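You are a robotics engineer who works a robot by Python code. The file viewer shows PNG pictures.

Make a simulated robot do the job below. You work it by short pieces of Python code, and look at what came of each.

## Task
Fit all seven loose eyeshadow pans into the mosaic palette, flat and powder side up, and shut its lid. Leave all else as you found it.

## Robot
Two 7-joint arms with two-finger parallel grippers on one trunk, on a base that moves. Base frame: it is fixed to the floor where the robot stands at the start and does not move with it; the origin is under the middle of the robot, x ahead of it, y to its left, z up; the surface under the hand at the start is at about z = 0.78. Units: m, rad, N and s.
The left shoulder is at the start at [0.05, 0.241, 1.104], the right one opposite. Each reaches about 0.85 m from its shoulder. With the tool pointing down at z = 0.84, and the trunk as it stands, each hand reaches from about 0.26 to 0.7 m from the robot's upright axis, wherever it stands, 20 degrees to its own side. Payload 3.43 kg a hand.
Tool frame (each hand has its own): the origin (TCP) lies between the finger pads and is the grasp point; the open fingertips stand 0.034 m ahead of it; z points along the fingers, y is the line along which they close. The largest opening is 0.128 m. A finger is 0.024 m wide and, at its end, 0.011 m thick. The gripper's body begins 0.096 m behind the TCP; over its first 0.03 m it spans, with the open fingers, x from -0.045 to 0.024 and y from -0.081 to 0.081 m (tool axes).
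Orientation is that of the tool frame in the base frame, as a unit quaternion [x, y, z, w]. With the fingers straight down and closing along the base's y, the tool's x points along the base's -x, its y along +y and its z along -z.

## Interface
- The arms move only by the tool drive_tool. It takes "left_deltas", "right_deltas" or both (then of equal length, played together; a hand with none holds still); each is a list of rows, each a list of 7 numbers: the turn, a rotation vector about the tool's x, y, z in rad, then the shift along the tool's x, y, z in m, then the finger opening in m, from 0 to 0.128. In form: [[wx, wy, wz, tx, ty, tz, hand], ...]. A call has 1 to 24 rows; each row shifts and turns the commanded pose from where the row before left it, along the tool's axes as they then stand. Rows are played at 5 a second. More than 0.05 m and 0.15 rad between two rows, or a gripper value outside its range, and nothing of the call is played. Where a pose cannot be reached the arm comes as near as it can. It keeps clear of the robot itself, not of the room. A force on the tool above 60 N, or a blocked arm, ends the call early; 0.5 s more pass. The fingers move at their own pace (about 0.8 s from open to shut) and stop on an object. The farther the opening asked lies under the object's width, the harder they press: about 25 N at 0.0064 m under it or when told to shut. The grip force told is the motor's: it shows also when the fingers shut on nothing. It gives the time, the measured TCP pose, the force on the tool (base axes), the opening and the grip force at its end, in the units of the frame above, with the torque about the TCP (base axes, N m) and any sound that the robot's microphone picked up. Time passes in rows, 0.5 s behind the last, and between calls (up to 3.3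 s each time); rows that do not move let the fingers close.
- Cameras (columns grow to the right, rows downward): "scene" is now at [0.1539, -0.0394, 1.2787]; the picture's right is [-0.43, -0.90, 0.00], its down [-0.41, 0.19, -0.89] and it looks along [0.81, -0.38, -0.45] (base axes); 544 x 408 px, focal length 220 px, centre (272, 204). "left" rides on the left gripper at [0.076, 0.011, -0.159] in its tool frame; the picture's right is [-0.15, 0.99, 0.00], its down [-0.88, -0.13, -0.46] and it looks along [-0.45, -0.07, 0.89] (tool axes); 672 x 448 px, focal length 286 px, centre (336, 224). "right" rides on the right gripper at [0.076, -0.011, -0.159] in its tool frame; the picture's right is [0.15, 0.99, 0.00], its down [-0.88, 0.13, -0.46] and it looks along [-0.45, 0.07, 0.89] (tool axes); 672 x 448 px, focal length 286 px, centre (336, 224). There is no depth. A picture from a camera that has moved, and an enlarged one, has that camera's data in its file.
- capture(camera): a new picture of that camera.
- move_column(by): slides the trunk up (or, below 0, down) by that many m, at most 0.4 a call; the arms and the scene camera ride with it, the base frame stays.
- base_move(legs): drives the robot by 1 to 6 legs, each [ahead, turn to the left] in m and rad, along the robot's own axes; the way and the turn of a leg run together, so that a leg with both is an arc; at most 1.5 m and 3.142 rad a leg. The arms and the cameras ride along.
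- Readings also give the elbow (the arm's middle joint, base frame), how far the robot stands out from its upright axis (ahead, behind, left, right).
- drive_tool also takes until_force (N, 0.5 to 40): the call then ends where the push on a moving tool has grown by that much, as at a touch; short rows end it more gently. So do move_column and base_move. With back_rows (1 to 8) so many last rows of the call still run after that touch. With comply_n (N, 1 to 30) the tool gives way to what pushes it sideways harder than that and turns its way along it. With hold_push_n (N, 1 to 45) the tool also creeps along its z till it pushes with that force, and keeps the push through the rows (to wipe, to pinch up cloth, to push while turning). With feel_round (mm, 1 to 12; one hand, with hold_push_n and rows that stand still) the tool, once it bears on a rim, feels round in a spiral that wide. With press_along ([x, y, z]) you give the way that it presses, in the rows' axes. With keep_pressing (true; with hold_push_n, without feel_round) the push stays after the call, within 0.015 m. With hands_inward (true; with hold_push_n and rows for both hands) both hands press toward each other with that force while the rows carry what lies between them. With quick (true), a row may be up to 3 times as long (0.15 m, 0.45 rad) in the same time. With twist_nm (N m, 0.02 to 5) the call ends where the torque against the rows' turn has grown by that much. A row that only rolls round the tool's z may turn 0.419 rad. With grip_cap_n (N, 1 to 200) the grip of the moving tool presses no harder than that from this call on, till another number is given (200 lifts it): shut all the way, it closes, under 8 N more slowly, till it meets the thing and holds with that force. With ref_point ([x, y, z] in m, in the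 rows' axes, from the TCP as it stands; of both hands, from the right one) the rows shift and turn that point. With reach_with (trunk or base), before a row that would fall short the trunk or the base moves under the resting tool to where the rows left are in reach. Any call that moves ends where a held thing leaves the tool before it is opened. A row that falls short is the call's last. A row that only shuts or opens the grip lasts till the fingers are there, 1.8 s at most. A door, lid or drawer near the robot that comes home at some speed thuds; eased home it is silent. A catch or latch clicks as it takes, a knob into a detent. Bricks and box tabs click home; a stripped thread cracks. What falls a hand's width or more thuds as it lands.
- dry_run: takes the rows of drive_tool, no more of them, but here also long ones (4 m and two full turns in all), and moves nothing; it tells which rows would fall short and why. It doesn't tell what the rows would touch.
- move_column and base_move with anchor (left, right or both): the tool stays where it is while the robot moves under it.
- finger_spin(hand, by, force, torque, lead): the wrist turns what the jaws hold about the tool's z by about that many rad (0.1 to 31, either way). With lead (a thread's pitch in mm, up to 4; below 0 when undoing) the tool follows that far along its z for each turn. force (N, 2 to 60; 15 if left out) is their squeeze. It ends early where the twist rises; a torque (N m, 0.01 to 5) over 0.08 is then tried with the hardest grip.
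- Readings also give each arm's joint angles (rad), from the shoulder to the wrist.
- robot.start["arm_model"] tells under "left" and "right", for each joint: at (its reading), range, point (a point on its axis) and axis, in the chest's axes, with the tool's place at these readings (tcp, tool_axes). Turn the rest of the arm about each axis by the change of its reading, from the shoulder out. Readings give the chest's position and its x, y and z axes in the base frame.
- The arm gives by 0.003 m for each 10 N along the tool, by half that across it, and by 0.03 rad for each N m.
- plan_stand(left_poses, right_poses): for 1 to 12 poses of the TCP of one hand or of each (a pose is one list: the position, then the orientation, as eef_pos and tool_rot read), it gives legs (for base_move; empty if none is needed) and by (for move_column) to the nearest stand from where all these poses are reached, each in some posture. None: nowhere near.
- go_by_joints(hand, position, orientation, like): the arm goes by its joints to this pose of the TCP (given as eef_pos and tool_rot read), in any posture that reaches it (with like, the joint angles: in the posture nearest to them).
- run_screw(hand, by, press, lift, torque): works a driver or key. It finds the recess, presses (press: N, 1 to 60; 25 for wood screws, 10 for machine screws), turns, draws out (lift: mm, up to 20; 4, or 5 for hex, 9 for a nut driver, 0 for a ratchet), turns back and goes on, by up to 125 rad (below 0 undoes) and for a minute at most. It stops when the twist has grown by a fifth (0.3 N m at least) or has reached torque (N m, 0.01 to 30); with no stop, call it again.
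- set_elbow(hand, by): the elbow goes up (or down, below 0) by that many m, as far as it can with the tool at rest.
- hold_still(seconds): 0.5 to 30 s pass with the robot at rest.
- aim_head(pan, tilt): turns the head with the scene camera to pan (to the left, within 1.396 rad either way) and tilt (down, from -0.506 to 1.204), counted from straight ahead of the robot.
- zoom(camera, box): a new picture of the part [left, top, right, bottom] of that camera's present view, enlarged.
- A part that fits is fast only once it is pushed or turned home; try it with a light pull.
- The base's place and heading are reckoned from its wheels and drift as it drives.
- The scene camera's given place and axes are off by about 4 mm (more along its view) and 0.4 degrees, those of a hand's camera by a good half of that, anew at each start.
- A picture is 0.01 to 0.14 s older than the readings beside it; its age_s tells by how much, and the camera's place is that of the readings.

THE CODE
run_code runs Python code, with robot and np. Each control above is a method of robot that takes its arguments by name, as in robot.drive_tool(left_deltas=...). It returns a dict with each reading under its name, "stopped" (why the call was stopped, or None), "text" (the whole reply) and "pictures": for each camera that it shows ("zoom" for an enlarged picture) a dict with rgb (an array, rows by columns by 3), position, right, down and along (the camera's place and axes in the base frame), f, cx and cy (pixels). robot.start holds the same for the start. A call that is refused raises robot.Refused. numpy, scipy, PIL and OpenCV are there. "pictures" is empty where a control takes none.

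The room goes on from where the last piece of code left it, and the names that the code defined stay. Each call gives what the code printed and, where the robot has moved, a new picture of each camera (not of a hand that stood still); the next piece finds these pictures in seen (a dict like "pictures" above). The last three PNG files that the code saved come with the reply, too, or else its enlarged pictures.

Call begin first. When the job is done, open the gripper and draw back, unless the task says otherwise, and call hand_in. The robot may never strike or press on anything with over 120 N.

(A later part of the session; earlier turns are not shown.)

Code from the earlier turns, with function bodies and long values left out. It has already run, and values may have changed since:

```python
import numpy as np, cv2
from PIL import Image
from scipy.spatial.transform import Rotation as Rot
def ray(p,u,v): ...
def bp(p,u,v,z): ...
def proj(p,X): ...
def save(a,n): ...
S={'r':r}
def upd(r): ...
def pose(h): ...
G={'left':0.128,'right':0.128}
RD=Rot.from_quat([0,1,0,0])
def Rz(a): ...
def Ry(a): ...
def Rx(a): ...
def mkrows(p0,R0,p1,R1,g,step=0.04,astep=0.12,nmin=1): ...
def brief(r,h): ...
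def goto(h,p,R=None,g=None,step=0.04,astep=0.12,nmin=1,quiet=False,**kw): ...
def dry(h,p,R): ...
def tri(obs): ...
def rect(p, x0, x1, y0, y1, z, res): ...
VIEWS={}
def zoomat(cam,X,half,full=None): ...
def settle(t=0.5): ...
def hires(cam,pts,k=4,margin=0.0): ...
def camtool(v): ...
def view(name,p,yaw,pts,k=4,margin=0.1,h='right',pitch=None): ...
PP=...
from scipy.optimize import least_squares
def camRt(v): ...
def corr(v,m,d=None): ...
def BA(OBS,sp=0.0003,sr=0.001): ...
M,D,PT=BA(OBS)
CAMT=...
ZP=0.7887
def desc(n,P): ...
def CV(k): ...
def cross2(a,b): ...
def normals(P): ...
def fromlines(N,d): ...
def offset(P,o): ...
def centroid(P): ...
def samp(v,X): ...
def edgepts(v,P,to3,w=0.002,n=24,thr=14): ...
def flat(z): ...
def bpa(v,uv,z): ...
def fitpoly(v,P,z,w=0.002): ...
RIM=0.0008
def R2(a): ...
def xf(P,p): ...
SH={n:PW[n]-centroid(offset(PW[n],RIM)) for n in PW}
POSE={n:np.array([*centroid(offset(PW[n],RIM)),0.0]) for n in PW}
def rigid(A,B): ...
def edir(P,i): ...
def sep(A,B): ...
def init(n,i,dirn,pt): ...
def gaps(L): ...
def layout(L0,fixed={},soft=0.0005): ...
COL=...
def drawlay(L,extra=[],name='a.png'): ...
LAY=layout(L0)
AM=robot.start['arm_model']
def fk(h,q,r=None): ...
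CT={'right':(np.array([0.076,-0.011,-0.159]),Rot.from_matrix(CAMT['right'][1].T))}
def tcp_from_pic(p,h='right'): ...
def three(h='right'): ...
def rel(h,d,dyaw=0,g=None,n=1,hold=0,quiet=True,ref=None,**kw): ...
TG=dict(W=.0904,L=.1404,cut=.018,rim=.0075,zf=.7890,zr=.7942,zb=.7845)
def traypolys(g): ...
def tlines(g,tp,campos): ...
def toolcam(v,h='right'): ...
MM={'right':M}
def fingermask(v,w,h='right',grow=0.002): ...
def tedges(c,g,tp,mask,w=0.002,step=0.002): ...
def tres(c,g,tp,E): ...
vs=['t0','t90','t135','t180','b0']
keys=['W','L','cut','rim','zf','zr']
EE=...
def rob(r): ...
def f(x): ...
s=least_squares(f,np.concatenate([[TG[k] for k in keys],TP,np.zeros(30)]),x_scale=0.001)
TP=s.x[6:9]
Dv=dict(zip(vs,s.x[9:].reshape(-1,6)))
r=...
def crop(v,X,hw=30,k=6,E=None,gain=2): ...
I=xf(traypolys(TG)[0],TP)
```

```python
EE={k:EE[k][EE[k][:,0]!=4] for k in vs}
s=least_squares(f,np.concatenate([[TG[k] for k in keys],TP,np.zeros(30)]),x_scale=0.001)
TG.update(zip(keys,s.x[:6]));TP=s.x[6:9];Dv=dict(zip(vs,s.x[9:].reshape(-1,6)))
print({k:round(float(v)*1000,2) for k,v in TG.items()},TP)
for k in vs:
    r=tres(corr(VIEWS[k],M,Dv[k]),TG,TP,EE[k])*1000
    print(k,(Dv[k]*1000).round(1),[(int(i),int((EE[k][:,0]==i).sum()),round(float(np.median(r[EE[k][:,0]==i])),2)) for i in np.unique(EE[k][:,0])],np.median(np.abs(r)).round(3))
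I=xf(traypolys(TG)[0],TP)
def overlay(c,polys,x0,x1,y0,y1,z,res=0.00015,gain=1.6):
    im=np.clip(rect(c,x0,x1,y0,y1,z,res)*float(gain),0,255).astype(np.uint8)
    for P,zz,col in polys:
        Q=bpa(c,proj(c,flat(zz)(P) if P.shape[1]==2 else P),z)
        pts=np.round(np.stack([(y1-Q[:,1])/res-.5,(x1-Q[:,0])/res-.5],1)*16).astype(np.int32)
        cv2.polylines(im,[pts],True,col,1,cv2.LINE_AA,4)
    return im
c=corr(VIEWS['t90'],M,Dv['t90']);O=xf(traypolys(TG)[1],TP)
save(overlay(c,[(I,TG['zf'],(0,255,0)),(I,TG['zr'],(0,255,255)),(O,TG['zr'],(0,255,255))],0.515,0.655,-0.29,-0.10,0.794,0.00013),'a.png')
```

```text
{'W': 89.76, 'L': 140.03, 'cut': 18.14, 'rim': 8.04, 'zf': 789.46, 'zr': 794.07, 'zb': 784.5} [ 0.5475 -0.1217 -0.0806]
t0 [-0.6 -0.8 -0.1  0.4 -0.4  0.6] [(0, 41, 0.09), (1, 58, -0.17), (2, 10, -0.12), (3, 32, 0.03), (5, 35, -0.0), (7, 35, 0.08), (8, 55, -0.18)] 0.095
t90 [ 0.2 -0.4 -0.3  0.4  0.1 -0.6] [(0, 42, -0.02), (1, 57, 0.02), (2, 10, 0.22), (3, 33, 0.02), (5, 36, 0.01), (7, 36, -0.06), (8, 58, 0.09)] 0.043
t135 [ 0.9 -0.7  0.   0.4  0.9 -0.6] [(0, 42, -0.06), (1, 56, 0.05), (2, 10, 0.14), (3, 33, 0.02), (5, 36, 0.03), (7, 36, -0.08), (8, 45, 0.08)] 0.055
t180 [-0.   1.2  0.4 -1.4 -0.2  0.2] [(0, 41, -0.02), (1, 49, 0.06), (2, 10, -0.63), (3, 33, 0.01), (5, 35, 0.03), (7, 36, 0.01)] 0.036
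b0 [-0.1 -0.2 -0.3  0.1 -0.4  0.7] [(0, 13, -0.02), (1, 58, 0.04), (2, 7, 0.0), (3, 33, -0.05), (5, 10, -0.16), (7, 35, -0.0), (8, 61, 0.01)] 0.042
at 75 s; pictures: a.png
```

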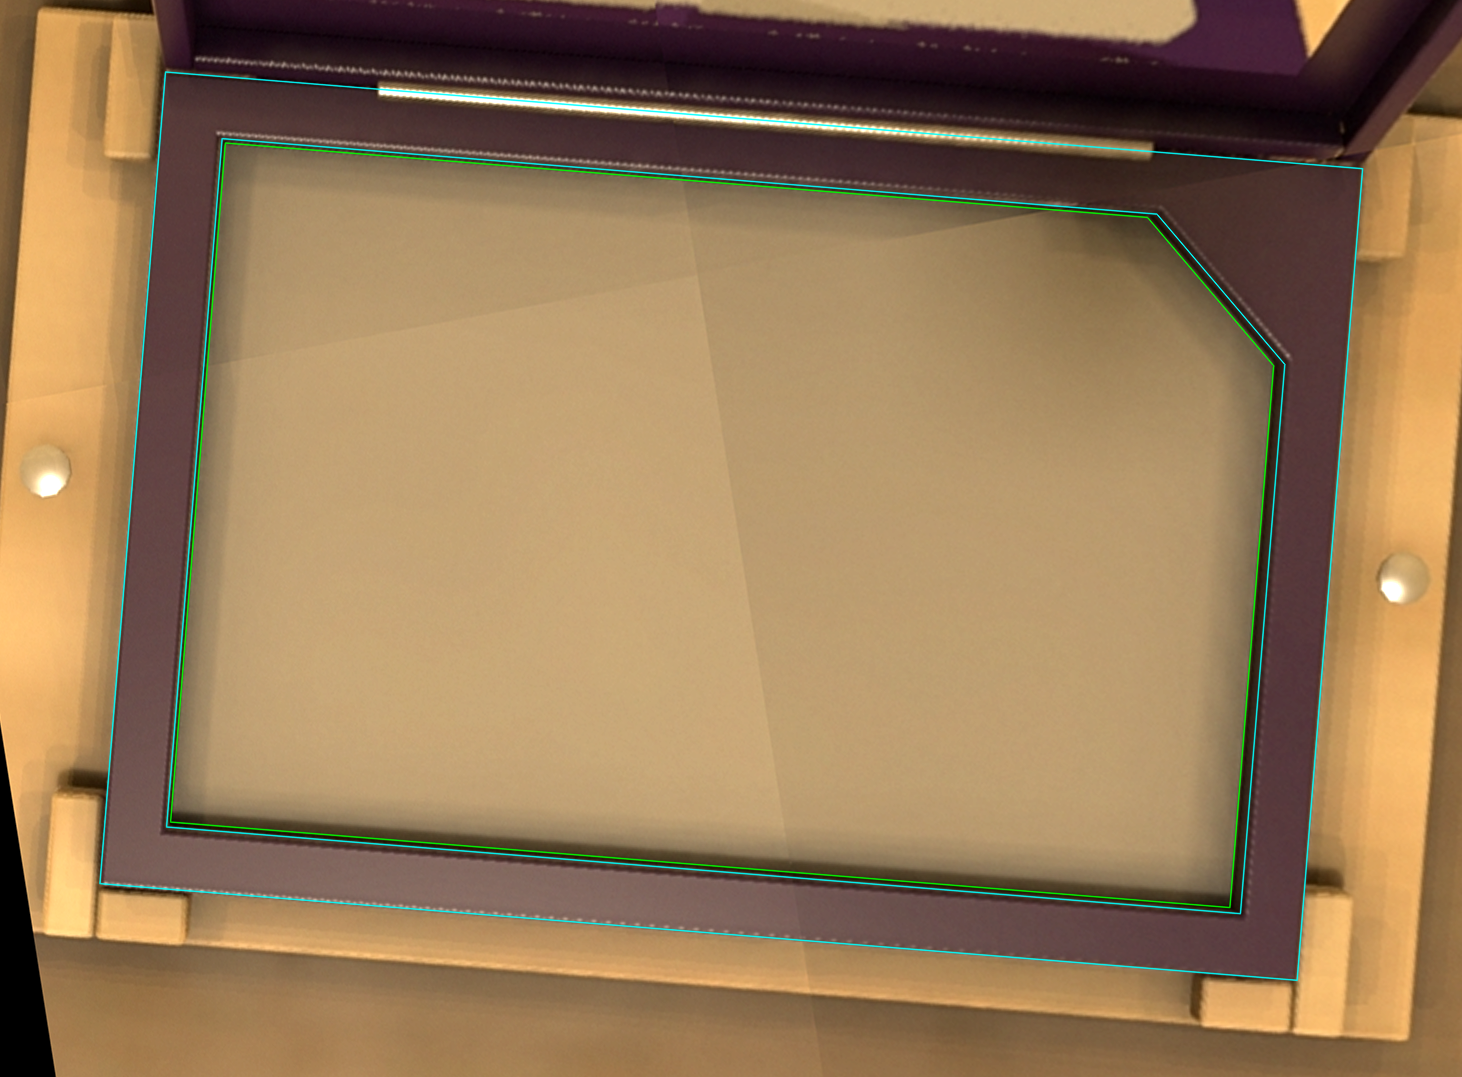

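```python
TG.update(W=.090,L=.140,cut=.018,rim=.008,zf=.7891,zr=.7941);TP=TP+[-0.0001,0,0]
TM=traypolys(TG)[0]
print(dry('right',[0.703,-0.203,0.82],Rz(-8)*RD))
goto('right',[0.66,-0.203,0.97],Rz(-8)*RD,g=0.058)
goto('right',[0.703,-0.203,0.95],Rz(-8)*RD,step=0.01,until_force=4);settle();three()
tp,tR=pose('right')
v=hires('right',[tp+[0,0,-0.1]],4,0.06);save(v['rgb'],'a.png')
```

```text
every row is in reach
right t 76.6 pos [ 0.66   -0.2039  0.9701] rot [ 0.071  0.997  0.002 -0.002] F [0.7, 0.4, -0.5] w 0.0576 gf 0.1 stop None
right t 78.9 pos [ 0.7037 -0.2043  0.9452] rot [ 0.069  0.998 -0.001  0.002] F [0.1, 0.4, 0.4] w 0.0576 gf 0.1 stop None
eef [ 703.5 -204.3  945.5] pic [ 702.2 -203.1  945.7] fk [ 702.  -203.7  944.5] ang [array([-0.23, -0.23, -7.8 ]), array([-0.19, -0.24, -7.83])]
at 79 s; pictures: scene, right, a.png
```

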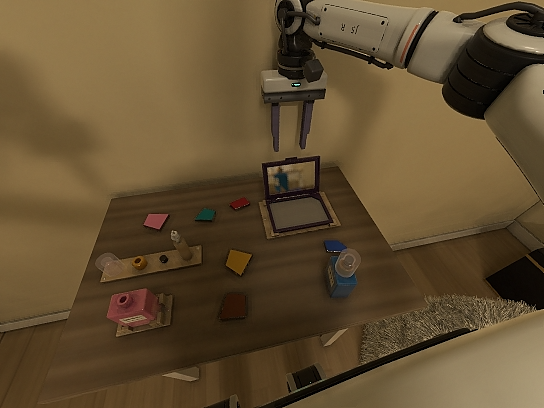

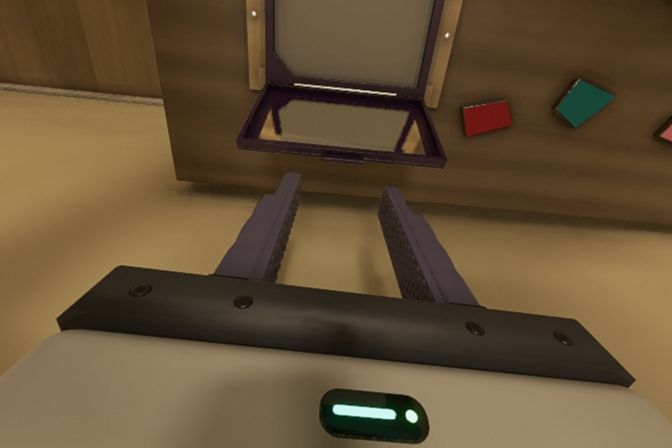

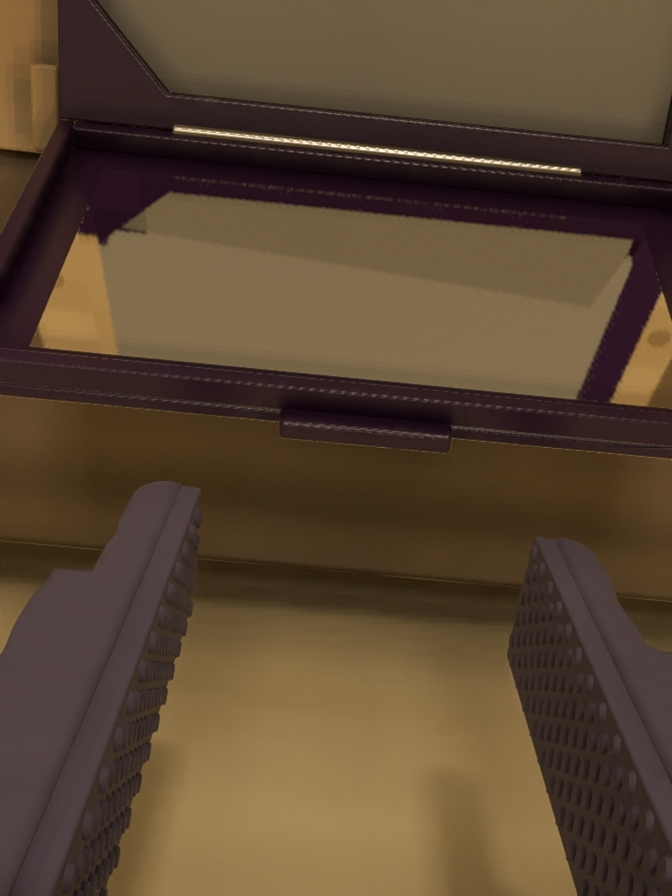

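```python
r=rel('right',[0,0,-0.06],n=12,until_force=2.5,quiet=False);three()
v=hires('right',[pose('right')[0]],4,0.045);save(v['rgb'],'a.png')
vl=robot.zoom(camera='left',box=[0,200,200,340])['pictures']['zoom'];save(vl['rgb'],'b.png')
```

```text
right t 82.2 pos [ 0.7032 -0.2052  0.8846] rot [ 0.068  0.998 -0.002  0.002] F [1.2, 0.0, 0.3] w 0.0576 gf 0.1 stop None
eef [ 703.2 -205.2  884.6] pic [ 702.2 -204.   884.7] fk [ 701.9 -203.8  884.6] ang [array([-0.23, -0.23, -7.8 ]), array([-0.21, -0.3 , -7.75])]
at 82 s; pictures: scene, right, a.png, b.png
```

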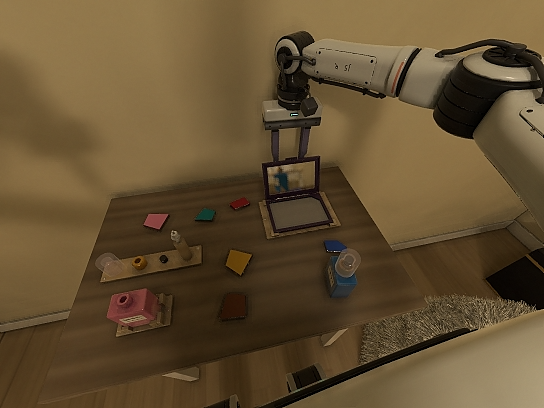

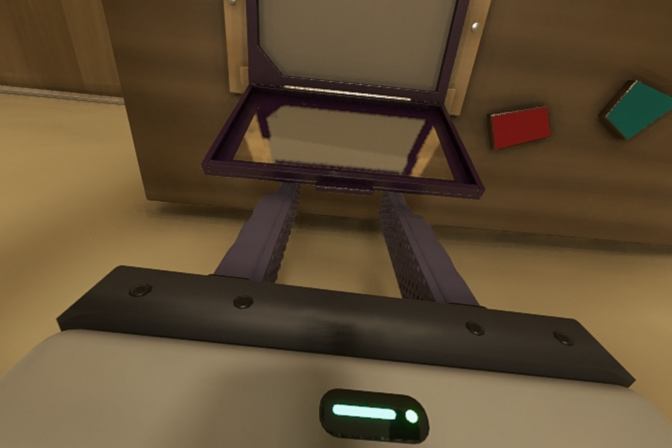

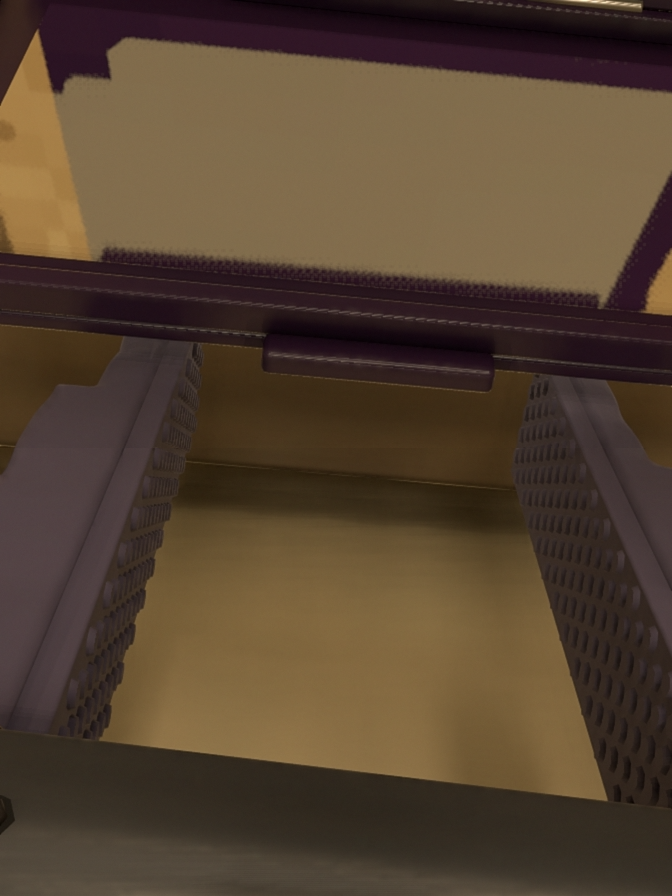

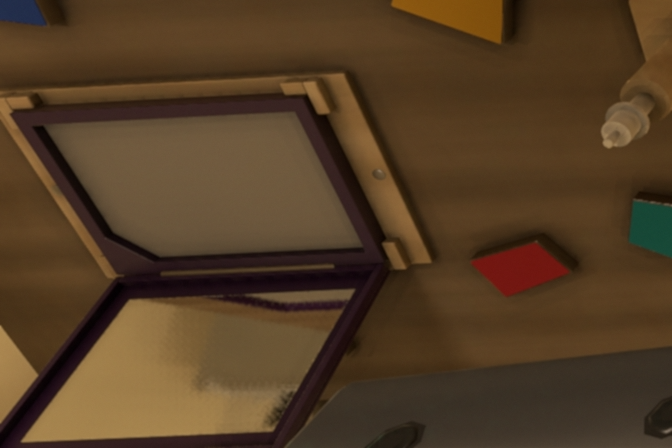

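```python
r=rel('right',[0,0.0025,-0.055],n=11,until_force=2.5,quiet=False)
if not r['stopped']:
    r=rel('right',[0,0,-0.02],n=10,until_force=2.5,quiet=False);three()
if pose('right')[0][2]<0.8165:
    rel('right',[0,0,0.002],quiet=False)
    r=rel('right',[0,0,0],g=0.0,hold=8,grip_cap_n=10,quiet=False)
```

```text
right t 84.8 pos [ 0.7007 -0.2008  0.8303] rot [ 0.068  0.998 -0.002  0.002] F [0.5, 0.8, -0.6] w 0.0576 gf 0.2 stop None
right t 87.3 pos [ 0.7036 -0.2017  0.8131] rot [ 0.068  0.998 -0.001  0.002] F [0.1, 1.0, -0.4] w 0.0576 gf 0.0 stop stopped in row 10 (right hand): the force on the tool changed by as much as was asked; the commanded pose now lies on the row's line, as far along as the tool got
eef [ 703.6 -201.7  813.1] pic [ 703.4 -200.9  814.3] fk [ 702.  -202.4  813. ] ang [array([-0.11, -0.23, -7.8 ]), array([-0.2 , -0.24, -7.76])]
right t 87.7 pos [ 0.7027 -0.2016  0.8162] rot [ 0.068  0.998 -0.002  0.003] F [0.4, 0.2, -0.5] w 0.0576 gf 0.0 stop None
right t 90.7 pos [ 0.7027 -0.2016  0.8164] rot [ 0.068  0.998 -0.002  0.002] F [0.5, -0.1, 0.3] w 0.0429 gf 8.5 stop None
at 91 s; pictures: scene, right
```

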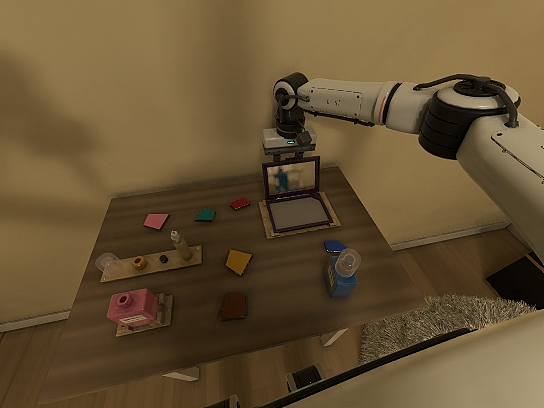

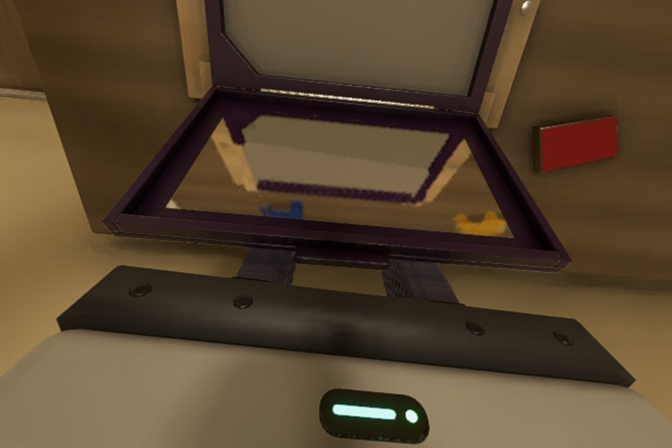

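```python
r=rel('right',[0.002,0,0.025],dyaw=2.5,n=5,until_force=3,quiet=False)
if not r['stopped']:
    r=rel('right',[0.0125,0.155,0],n=20,until_force=3,quiet=False)
```

```text
right t 92.2 pos [ 0.7046 -0.2035  0.8418] rot [ 0.046  0.999 -0.001  0.002] F [-0.9, -0.1, -0.7] w 0.0429 gf 8.1 stop None
right t 98.8 pos [ 0.7163 -0.0459  0.841 ] rot [ 0.046  0.999 -0.002  0.002] F [0.0, -0.7, -0.7] w 0.0429 gf 9.3 stop None
at 99 s; pictures: scene, right
```

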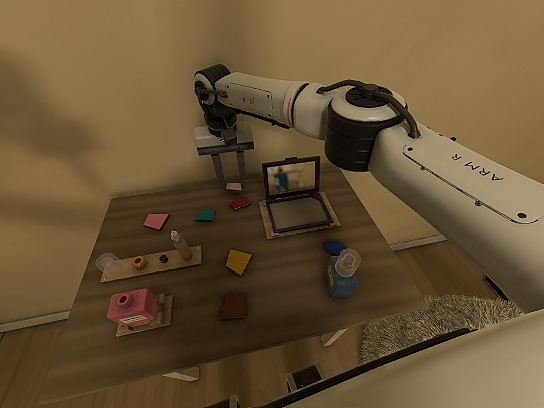

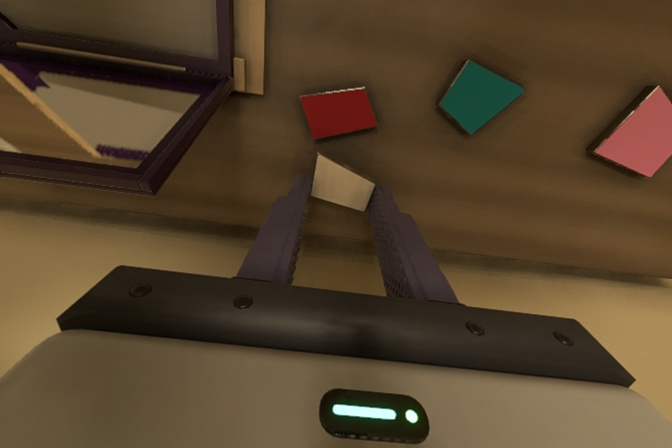

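```python
goto('right',[0.585,-0.035,0.86],Rz(-5.5)*RD,step=0.02)
goto('right',[0.585,-0.035,0.86],Rz(-175)*RD);settle()
tp,tR=pose('right')
v=hires('right',[tp+[0,0,-0.03]],6,0.03);save(v['rgb'],'a.png');print(v['rgb'].shape)
```

```text
right t 100.8 pos [ 0.5935 -0.0362  0.8587] rot [0.047 0.999 0.001 0.002] F [0.2, -0.2, 0.4] w 0.0331 gf 0.1 stop stopped in row 7 (right hand): the held thing left the tool; the commanded pose is now the measured one
right t 106.8 pos [ 0.5867 -0.0346  0.8596] rot [0.999 0.044 0.003 0.003] F [0.8, 0.2, -0.7] w 0.0 gf 15.6 stop None
(896, 672, 3)
at 107 s; pictures: scene, right, a.png
```

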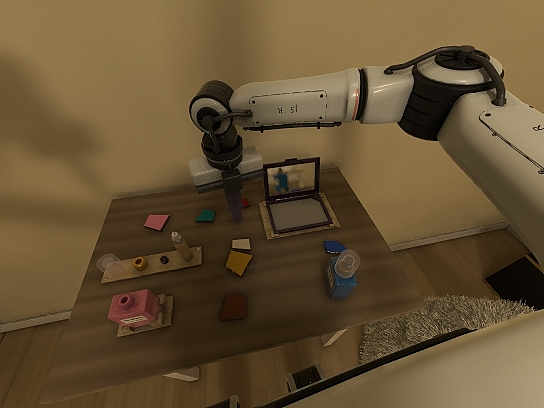

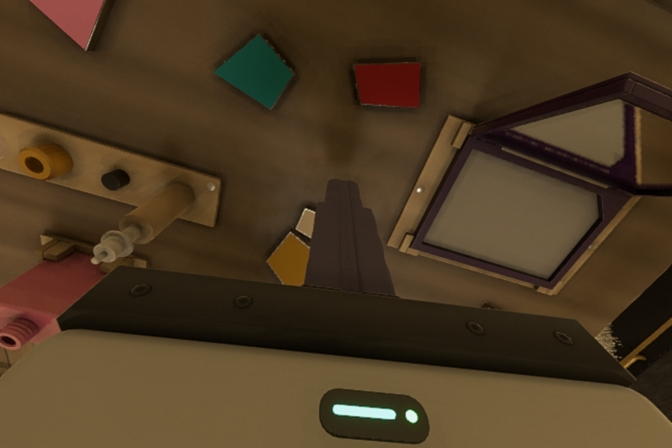

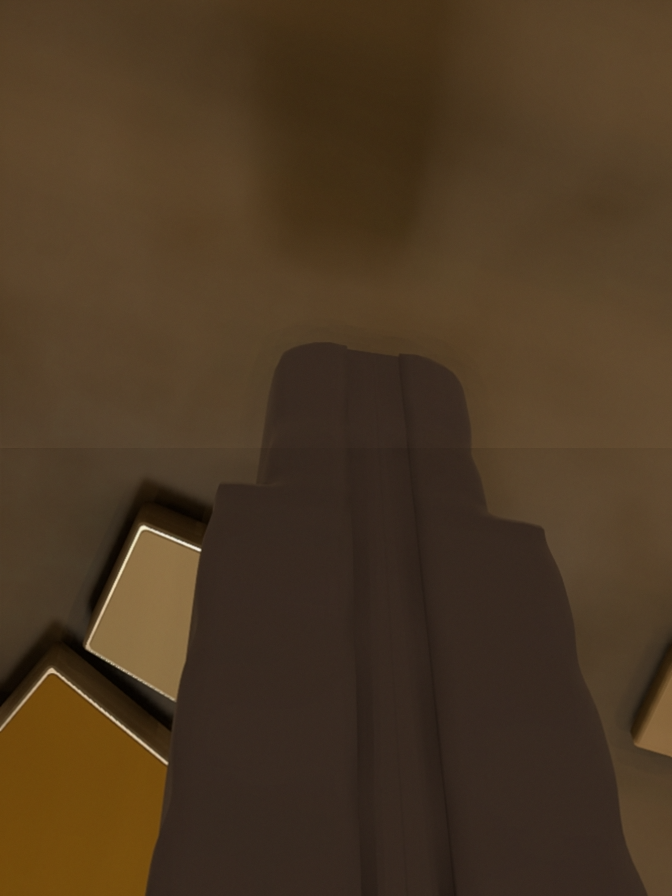

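```python
import os,glob
fs=sorted(glob.glob('*.png'));print(fs[-12:])
goto('right',[0.53,-0.02,0.93],Rz(-175)*RD,g=0.10);settle()
VIEWS['c1']=hires('right',[[0.535,-0.02,0.788],PP['yellow']],6,0.03);save(VIEWS['c1']['rgb'],'a.png')
rf=[f for f in fs if 'right' in f];print(rf[-4:])
im=Image.open(rf[-2]);print(im.info)
save(cv2.resize(np.array(im)[130:240,270:420,:3],None,fx=6,fy=6,interpolation=cv2.INTER_CUBIC),'b.png')
```

```text
['a.png', 'b.png', 'c.png']
right t 108.3 pos [ 0.5301 -0.0226  0.9302] rot [ 0.999  0.045  0.001 -0.003] F [1.3, 1.0, 0.7] w 0.0996 gf 0.1 stop None
[]
Traceback (most recent call last):
  File "code35", line 7, in <module>
    im=Image.open(rf[-2]);print(im.info)
                  ~~^^^^
IndexError: list index out of range
at 109 s; pictures: scene, right, a.png
```

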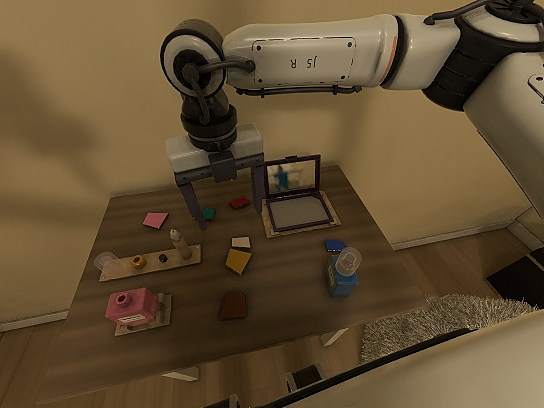

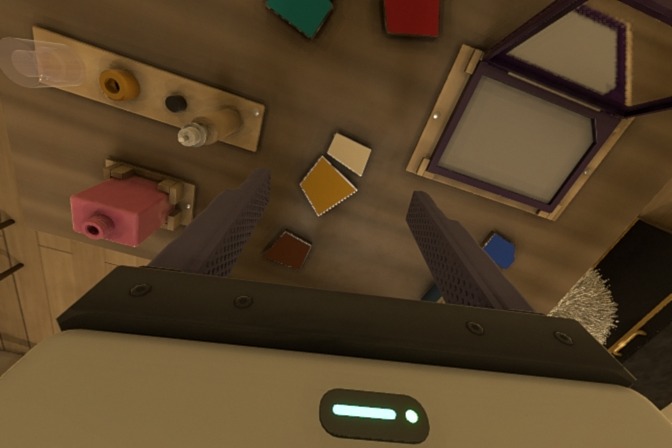

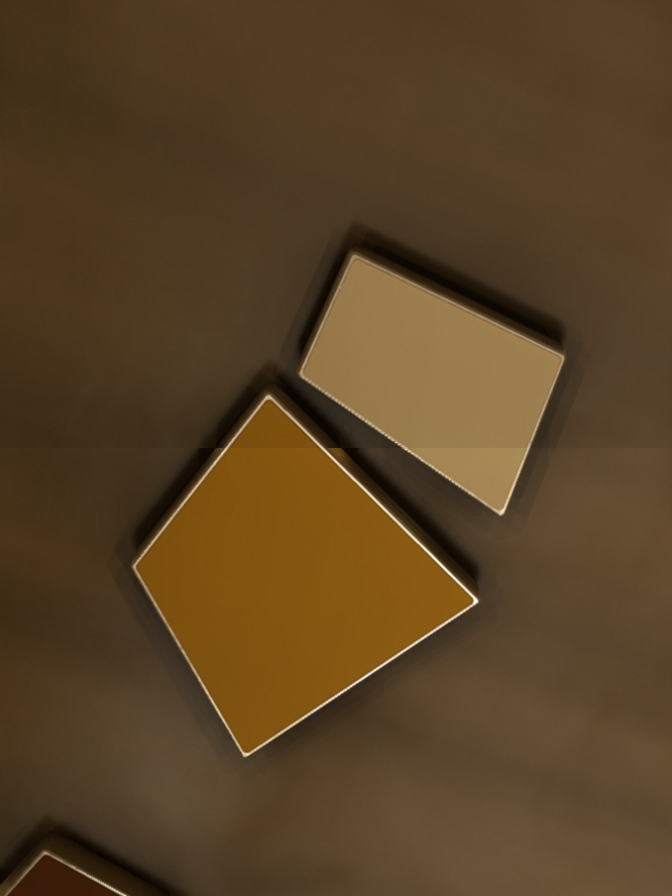

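```python
c=corr(VIEWS['c1'],M)
P=np.array([bp(c,*uv,ZP)[:2] for uv in [(299,375),(353,252),(565,355),(503,515)]])
P=fitpoly(c,offset(P,-0.0007),ZP);desc('cream',P)
Y=fitpoly(c,offset(np.array([bp(c,*uv,ZP)[:2] for uv in [(268,395),(478,601),(245,757),(133,567)]]),-0.0007),ZP);desc('yellow',Y)
print('yellow moved',rigid(SH['yellow'],Y)-POSE['yellow'])
old=SH['cream'].copy();PWc=P-centroid(offset(P,RIM));a=edir(PWc,1)-edir(old,1)
SH['cream']=PWc@R2(-a).T;POSE['cream']=np.array([*centroid(offset(P,RIM)),a]);POSE['yellow']=rigid(SH['yellow'],Y);print(POSE['cream'],old,SH['cream'])
tc=toolcam(seen['right'])
def hand3(x,Q):  # pan frame -> tool frame (tool z is down, so mirror x)
    return np.array(x[:3])+Rot.from_rotvec([x[3],x[4],0]).apply(RD.inv().apply(flat(0)(Q@R2(x[5]).T)))
uv=np.array([(376,182),(365,211),(311,196),(317,152)]);O=offset(SH['cream'],0.0005)
s=least_squares(lambda x:(proj(tc,hand3(x,O))-uv).ravel(),[0.01,0,0.028,0,0,0],x_scale=[.001]*3+[.02]*3);print(s.x[:3]*1000,np.degrees(s.x[3:]),s.fun,hand3(s.x,O)*1000)
```

```text
cream area -1031 <0: 99.9> 21.3 <1: 90.2> 39.8 <2: 95.7> 29.1 <3: 74.2> 43.4
yellow area -2153 <0: 83.5> 52.7 <1: 81.3> 53.2 <2: 80.7> 42.3 <3: 114.5> 39.8
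yellow moved [-0.0016 -0.0009  0.0015]
[ 0.534  -0.0307  0.1142] [[-0.002   0.0232]
 [ 0.0187  0.0167]
 [ 0.0069 -0.021 ]
 [-0.0215 -0.0155]] [[-0.0016  0.0233]
 [ 0.0187  0.0168]
 [ 0.0068 -0.0212]
 [-0.0217 -0.0152]]
[ 8.5857 -1.8115 29.2429] [-0.8908 -5.2562  9.8012] [-0.1523 -0.1749  0.4562  0.0722 -0.6145 -0.3609  0.305   0.4426] [[ 14.4596  21.3847  29.4217]
 [ -7.4754  18.3124  27.4514]
 [ -2.0944 -22.0222  28.5754]
 [ 27.9576 -20.9489  31.3236]]
at 109 s; pictures: none, as the robot has not moved
```

```python
def grips(n):
    O=offset(SH[n],RIM);N=normals(O);out=[]
    for i in range(len(O)):
        a,b=O[i],O[(i+1)%len(O)];t=(b-a)/np.linalg.norm(b-a)
        d=(a-O)@N[i];j=d.argmax();k=np.argsort(d)[-2]
        wedge=np.degrees(np.arctan2(d[j]-d[k],abs((O[j]-O[k])@t)))
        print(f'  {n} edge {i}: width {d[j]*1000:.1f} vertex {j} at {O[j]@t*1000:.1f} (COM 0), edge spans {a@t*1000:.1f}..{b@t*1000:.1f}; other vertex {k} at {O[k]@t*1000:.1f} wedge {wedge:.1f}; normal in tray {np.degrees(np.arctan2(*(R2(LAY[n][2])@N[i])[::-1])):.0f}')
LAY=layout(LAY);print({k:round(float(v)*1000,2) for k,v in gaps(LAY).items()})
for n in SH: grips(n)
```

```text
{('brown', 'w0'): 0.65, ('brown', 'w4'): 0.84, ('brown', 'pink'): 0.74, ('brown', 'yellow'): 0.68, ('pink', 'w0'): 0.6, ('pink', 'w1'): 0.66, ('pink', 'teal'): 0.83, ('pink', 'yellow'): 0.77, ('teal', 'w1'): 0.83, ('teal', 'blue'): 0.87, ('teal', 'red'): 1.13, ('teal', 'yellow'): 0.67, ('blue', 'w1'): 0.97, ('blue', 'w2'): 1.18, ('blue', 'w3'): 1.07, ('blue', 'red'): 0.77, ('red', 'w3'): 0.79, ('red', 'cream'): 0.86, ('red', 'yellow'): 1.04, ('cream', 'w3'): 0.91, ('cream', 'w4'): 0.93, ('cream', 'yellow'): 0.8, ('yellow', 'w4'): 0.43}
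  blue edge 0: width 48.4 vertex 3 at -4.2 (COM 0), edge spans -10.0..18.9; other vertex 4 at -19.2 wedge 6.5; normal in tray 96
  blue edge 1: width 32.7 vertex 4 at 26.0 (COM 0), edge spans -24.5..8.4; other vertex 0 at -21.4 wedge 4.8; normal in tray -0
  blue edge 2: width 41.4 vertex 0 at -6.3 (COM 0), edge spans -5.5..19.4; other vertex 1 at -28.8 wedge 38.6; normal in tray -45
  blue edge 3: width 50.7 vertex 1 at -16.2 (COM 0), edge spans 1.3..16.3; other vertex 0 at 12.5 wedge 6.5; normal in tray -90
  blue edge 4: width 31.1 vertex 2 at -7.1 (COM 0), edge spans -27.3..20.2; other vertex 1 at 25.8 wedge 4.8; normal in tray 175
  brown edge 0: width 48.3 vertex 3 at -24.5 (COM 0), edge spans -18.1..19.3; other vertex 2 at 25.6 wedge 9.0; normal in tray -99
  brown edge 1: width 50.7 vertex 3 at 20.9 (COM 0), edge spans -20.0..20.8; other vertex 0 at -25.8 wedge 16.4; normal in tray 180
  brown edge 2: width 46.7 vertex 0 at 14.2 (COM 0), edge spans -22.6..28.1; other vertex 1 at -22.7 wedge 9.0; normal in tray 90
  brown edge 3: width 48.6 vertex 2 at -13.6 (COM 0), edge spans -28.0..20.7; other vertex 1 at 25.6 wedge 16.4; normal in tray -16
  yellow edge 0: width 54.7 vertex 2 at 18.5 (COM 0), edge spans -27.7..27.0; other vertex 3 at -23.2 wedge 18.1; normal in tray 180
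  yellow edge 1: width 54.1 vertex 0 at -18.5 (COM 0), edge spans -27.0..28.4; other vertex 3 at 21.3 wedge 15.2; normal in tray 81
  yellow edge 2: width 54.7 vertex 1 at -18.5 (COM 0), edge spans -27.4..16.4; other vertex 0 at 33.5 wedge 18.1; normal in tray -19
  yellow edge 3: width 54.4 vertex 1 at 20.0 (COM 0), edge spans -15.3..26.0; other vertex 2 at -33.5 wedge 15.2; normal in tray -84
  red edge 0: width 30.7 vertex 2 at 23.8 (COM 0), edge spans -26.3..21.3; other vertex 3 at -21.1 wedge 5.3; normal in tray -5
  red edge 1: width 47.4 vertex 0 at -16.3 (COM 0), edge spans -12.4..18.5; other vertex 3 at 10.6 wedge 6.3; normal in tray -90
  red edge 2: width 30.4 vertex 1 at -19.9 (COM 0), edge spans -25.3..19.9; other vertex 0 at 27.5 wedge 5.3; normal in tray 170
  red edge 3: width 46.7 vertex 1 at 9.8 (COM 0), edge spans -8.1..19.0; other vertex 2 at -20.8 wedge 6.3; normal in tray 96
  teal edge 0: width 42.8 vertex 3 at -22.2 (COM 0), edge spans -15.2..18.2; other vertex 2 at 23.0 wedge 15.1; normal in tray 81
  teal edge 1: width 46.6 vertex 3 at 19.8 (COM 0), edge spans -16.4..14.6; other vertex 0 at -21.5 wedge 18.2; normal in tray -0
  teal edge 2: width 39.5 vertex 0 at 9.6 (COM 0), edge spans -19.3..27.6; other vertex 1 at -22.7 wedge 15.1; normal in tray -84
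  teal edge 3: width 42.6 vertex 2 at -7.3 (COM 0), edge spans -26.8..16.7; other vertex 1 at 22.1 wedge 18.2; normal in tray 162
  pink edge 0: width 50.8 vertex 2 at 20.0 (COM 0), edge spans -26.9..28.0; other vertex 3 at -27.0 wedge 16.4; normal in tray -0
  pink edge 1: width 54.2 vertex 0 at -17.3 (COM 0), edge spans -25.7..25.7; other vertex 3 at 19.3 wedge 8.8; normal in tray -99
  pink edge 2: width 51.0 vertex 1 at -20.7 (COM 0), edge spans -27.4..21.6; other vertex 0 at 31.9 wedge 16.4; normal in tray 164
  pink edge 3: width 54.9 vertex 1 at 21.7 (COM 0), edge spans -15.4..21.6; other vertex 2 at -29.1 wedge 8.8; normal in tray 90
  cream edge 0: width 44.5 vertex 3 at -17.0 (COM 0), edge spans -9.3..13.5; other vertex 2 at 13.7 wedge 5.9; normal in tray -90
  cream edge 1: width 30.7 vertex 3 at 21.9 (COM 0), edge spans -22.4..18.9; other vertex 0 at -22.5 wedge 10.1; normal in tray -180
  cream edge 2: width 43.4 vertex 0 at 6.9 (COM 0), edge spans -11.7..19.2; other vertex 1 at -15.8 wedge 5.9; normal in tray 96
  cream edge 3: width 29.7 vertex 2 at -16.2 (COM 0), edge spans -24.6..20.5; other vertex 1 at 24.5 wedge 10.1; normal in tray -10
at 109 s; pictures: none, as the robot has not moved
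```

```python
GR=dict(blue=(0,0.0),brown=(2,0.008),yellow=(1,-0.012),red=(3,0.005),teal=(2,0.005),pink=(1,-0.0105),cream=(2,0.003))
def gripframe(n,gr=None):
    """centre (pan frame), tool yaw (pan frame) so that it is near 0 in the tray, width"""
    i,s=gr or GR[n];O=offset(SH[n],RIM);N=normals(O)[i];a,b=O[i],O[(i+1)%len(O)];t=(b-a)/np.linalg.norm(b-a)
    w=((a-O)@N).max();c=t*s+N*(a@N-w/2)
    yaw=np.arctan2(N[1],N[0])-np.pi/2
    if np.cos(yaw+LAY[n][2])<0: yaw+=np.pi
    return c,yaw,w
def wrapyaw(y,hi=45): return (y-hi)%360+hi-360
def pickpose(n,gr=None):
    c,yaw,w=gripframe(n,gr);return xf(c[None],POSE[n])[0],wrapyaw(np.degrees(yaw+POSE[n][2])),w
def feet(c,yaw,w):
    return [xf(np.array([[-.012,s*w/2],[.012,s*w/2],[.012,s*(w/2+.011)],[-.012,s*(w/2+.011)]]),[*c,np.radians(yaw)]) for s in(-1,1)]
def drawtable(extra,x0=0.35,x1=0.72,y0=-0.3,y1=0.23,k=2200):
    im=np.full((int((x1-x0)*k),int((y1-y0)*k),3),255,np.uint8);f=lambda P:np.round(np.stack([(y1-P[:,1])*k,(x1-P[:,0])*k],1)).astype(np.int32)
    for P in traypolys(TG): cv2.polylines(im,[f(xf(P,TP))],True,(0,0,0),1)
    for n in POSE: cv2.fillPoly(im,[f(xf(offset(SH[n],RIM),POSE[n]))],COL[n])
    for P,c in extra: cv2.polylines(im,[f(P)],True,c,2)
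    save(im,'a.png')
ex=[]
for n in GR:
    c,yaw,w=pickpose(n);print(n,c,round(yaw,1),round(w,4));ex+=[(P,COL[n]) for P in feet(c,yaw,w+0.008)]
drawtable(ex)
```

```text
blue [ 0.4633 -0.2431] -10.5 0.0484
brown [0.4036 0.0195] -280.6 0.0467
yellow [ 0.5031 -0.0193] -220.1 0.0541
red [ 0.6681 -0.0497] 26.5 0.0467
teal [0.6524 0.0462] -108.9 0.0395
pink [0.6775 0.1675] -26.3 0.0542
cream [ 0.5312 -0.0288] -185.3 0.0434
at 109 s; pictures: a.png
```

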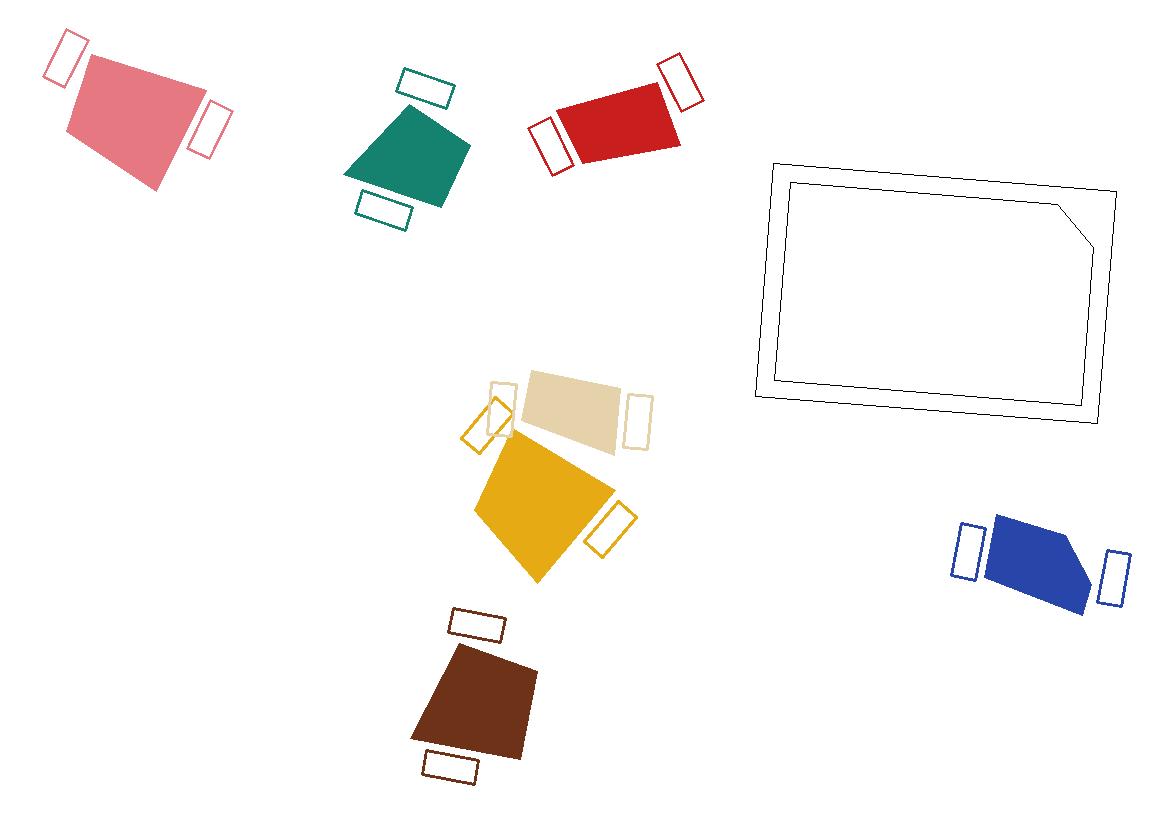

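```python
def world3(x,Q): return np.array(x[:3])+Rot.from_rotvec([x[3],x[4],0]).apply(flat(0)(Q@R2(x[5]).T))
def fit6(c,n,x0,f3,sig,mask=None,ws=(0.003,0.0012,0.001),thr=14):
    x=np.array(x0,float);P=SH[n];x0=x.copy()
    for w in ws:
        E=edgepts(c,P,lambda Q:f3(x,Q),w,n=30,thr=thr)
        if len(E) and mask is not None: E=E[mask[E[:,2].astype(int),E[:,1].astype(int)]==0]
        if len(E)<10: return x,E,9
        ei=E[:,0].astype(int)
        def rs(x):
            U=proj(c,f3(x,P));A=U[ei];B=np.roll(U,-1,0)[ei]
            return cross2(B-A,E[:,1:]-A)/np.linalg.norm(B-A,axis=1)
        x=least_squares(lambda x:np.concatenate([rob(rs(x)/0.7)*0.35,(x-x0)/np.array(sig)]),x,x_scale=[.001]*3+[.02]*3).x
    return x,E,float(np.median(np.abs(rs(x))))
def drawfit(c,n,x,f3,E,pad=60):
    im=np.clip(c['rgb']*1.5,0,255).astype(np.uint8);U=proj(c,f3(x,offset(SH[n],RIM)))
    cv2.polylines(im,[np.round((U-.5)*16).astype(np.int32)],True,(0,255,255),1,cv2.LINE_AA,4)
    for e in E: cv2.circle(im,(int(e[1]),int(e[2])),1,(0,255,0),-1)
    a=np.maximum(U.min(0)-pad,0).astype(int);b=(U.max(0)+pad).astype(int);return im[a[1]:b[1],a[0]:b[0]]
def wcam(v,h='right'):
    """world camera from the mean of the pose sources"""
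    p,R=tcp_from_pic(v,h);p=(p+v['tp'])/2
    c=toolcam(v,h);c.update(position=p+R.apply(c['position']),right=R.apply(c['right']),down=R.apply(c['down']),along=R.apply(c['along']));c['tcp']=p;c['R']=R;return c
def yawof(R): m=(R*RD.inv()).as_matrix();return np.degrees(np.arctan2(m[1,0],m[0,0]))
def seek(n,h='right',show=True):
    v=hires(h,[[*POSE[n][:2],ZP]],6,0.03);c=wcam(v,h)
    x,E,e=fit6(c,n,[*POSE[n][:2],ZP,0,0,POSE[n][2]],world3,[.005,.005,.0007,.002,.002,.2],fingermask(v,S['r'][h+'_grip_width'],h,0.001))
    print(n,'at',(x[:3]*1000).round(1),np.degrees(x[3:]).round(2),'pts',np.bincount(E[:,0].astype(int)),'res',round(e,2),'tcp',(c['tcp']*1000).round(1))
    POSE[n]=x[[0,1,5]]
    if show: save(drawfit(c,n,x,world3,E,100),'a.png')
    return c
def turnto(h,p,yaw,**kw):
    """move, turning through the allowed yaw range"""
    p0,R0=pose(h);hi=70 if h=='right' else 290
    y0=(yawof(R0)-hi)%360+hi-360
    if h=='right' and y0>0 and S['r']['right_joint angles'][6]>0: y0-=360
    k=int(np.ceil(abs(yaw-y0)/120)) or 1
    for i in range(1,k+1):
        r=goto(h,p0+(np.array(p)-p0)*i/k,Rz(y0+(yaw-y0)*i/k)*RD,quiet=i<k,**kw)
        if r['stopped']: raise RuntimeError(r['stopped'])
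    return r
turnto('right',[0.53,-0.15,0.96],-10.5)
c,yaw,w=pickpose('blue')
turnto('right',[*c,0.96],yaw,g=w+0.012)
turnto('right',[*c,0.84],yaw,step=0.02);settle()
cc=seek('blue')
```

```text
right t 114.4 pos [ 0.5295 -0.1495  0.9586] rot [0.09  0.996 0.002 0.   ] F [0.5, -0.3, 0.6] w 0.0996 gf 0.1 stop None
right t 115.7 pos [ 0.4621 -0.2451  0.9621] rot [ 0.094  0.996 -0.001  0.001] F [-0.6, -0.1, -0.3] w 0.0794 gf 0.0 stop None
right t 117.7 pos [ 0.4629 -0.2413  0.8407] rot [ 0.09   0.996  0.001 -0.003] F [-0.8, -0.3, 0.0] w 0.0606 gf 0.1 stop None
blue at [ 463.3 -241.9  790.2] [-0.   -0.04  0.  ] pts [28 30 26 30 30] res 0.17 tcp [ 462.5 -240.8  841.1]
at 118 s; pictures: scene, right, a.png
```

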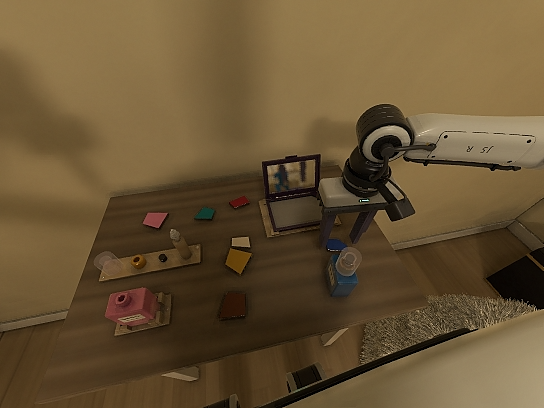

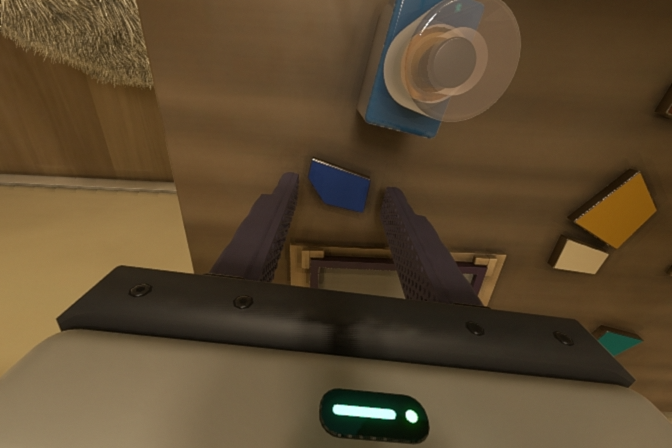

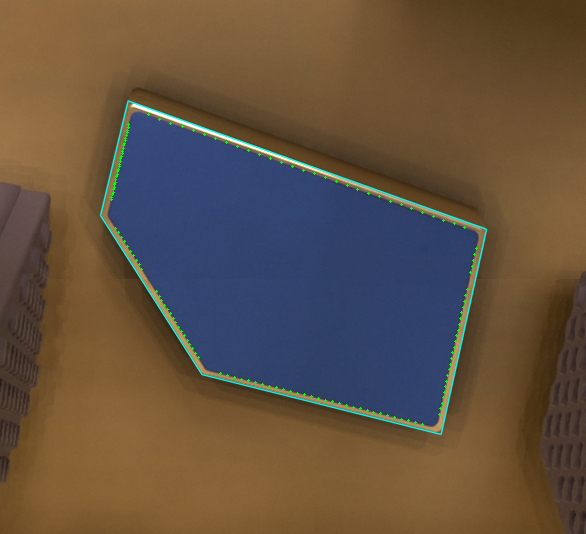

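```python
def down_on(n,cc,h='right',gr=None):
    c,yaw,w=pickpose(n,gr);dy=(yaw-yawof(cc['R'])+180)%360-180
    d=np.array([*(c-cc['tcp'][:2]),0.828-cc['tcp'][2]])
    r=rel(h,d,dyaw=dy,n=3,hold=1)
    r=rel(h,[0,0,-0.02],n=14,until_force=2.0,quiet=True)
    settle();return r
down_on('blue',cc);three()
vb=hires('right',[pose('right')[0]+[0,0,-0.026]],6,0.025);tc=toolcam(vb)
def hand0(n,h='right'):
    p,R=pose(h);q=R.inv().apply(np.array([*POSE[n][:2],ZP])-p)
    return np.array([*q,0,0,POSE[n][2]-np.radians(yawof(R))])
x,E,e=fit6(tc,'blue',hand0('blue'),hand3,[.005,.005,.003,.002,.002,.2],fingermask(vb,S['r']['right_grip_width'],grow=0.001))
print(x[:3]*1000,np.degrees(x[3:]),e)
im=np.clip(vb['rgb']*2.0,0,255).astype(np.uint8)
for dz,col in ((0,(0,255,255)),(0.008,(0,255,0))):
    U=proj(tc,hand3(x+[0,0,dz,0,0,0],offset(SH['blue'],RIM)))
    for u in U: cv2.circle(im,(int(u[0]),int(u[1])),1,col,-1)
save(cv2.resize(im,None,fx=2,fy=2,interpolation=cv2.INTER_CUBIC),'a.png')
```

```text
right t 121.7 pos [ 0.4635 -0.2439  0.8138] rot [ 0.093  0.996  0.002 -0.002] F [0.2, -0.2, 0.4] w 0.0606 gf 0.2 stop stopped in row 11 (right hand): the force on the tool changed by as much as was asked; the commanded pose now lies on the row's line, as far along as the tool got
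eef [ 462.7 -243.6  815.4] pic [ 462.1 -244.8  813.7] fk [ 462.4 -245.7  813.4] ang [array([  0.23,   0.23, -10.67]), array([  0.07,   0.27, -10.64])]
[-0.3326  1.9959 23.4583] [ 0.0186 -0.0449 10.4968] 0.23730546615277964
at 122 s; pictures: scene, right, a.png
```

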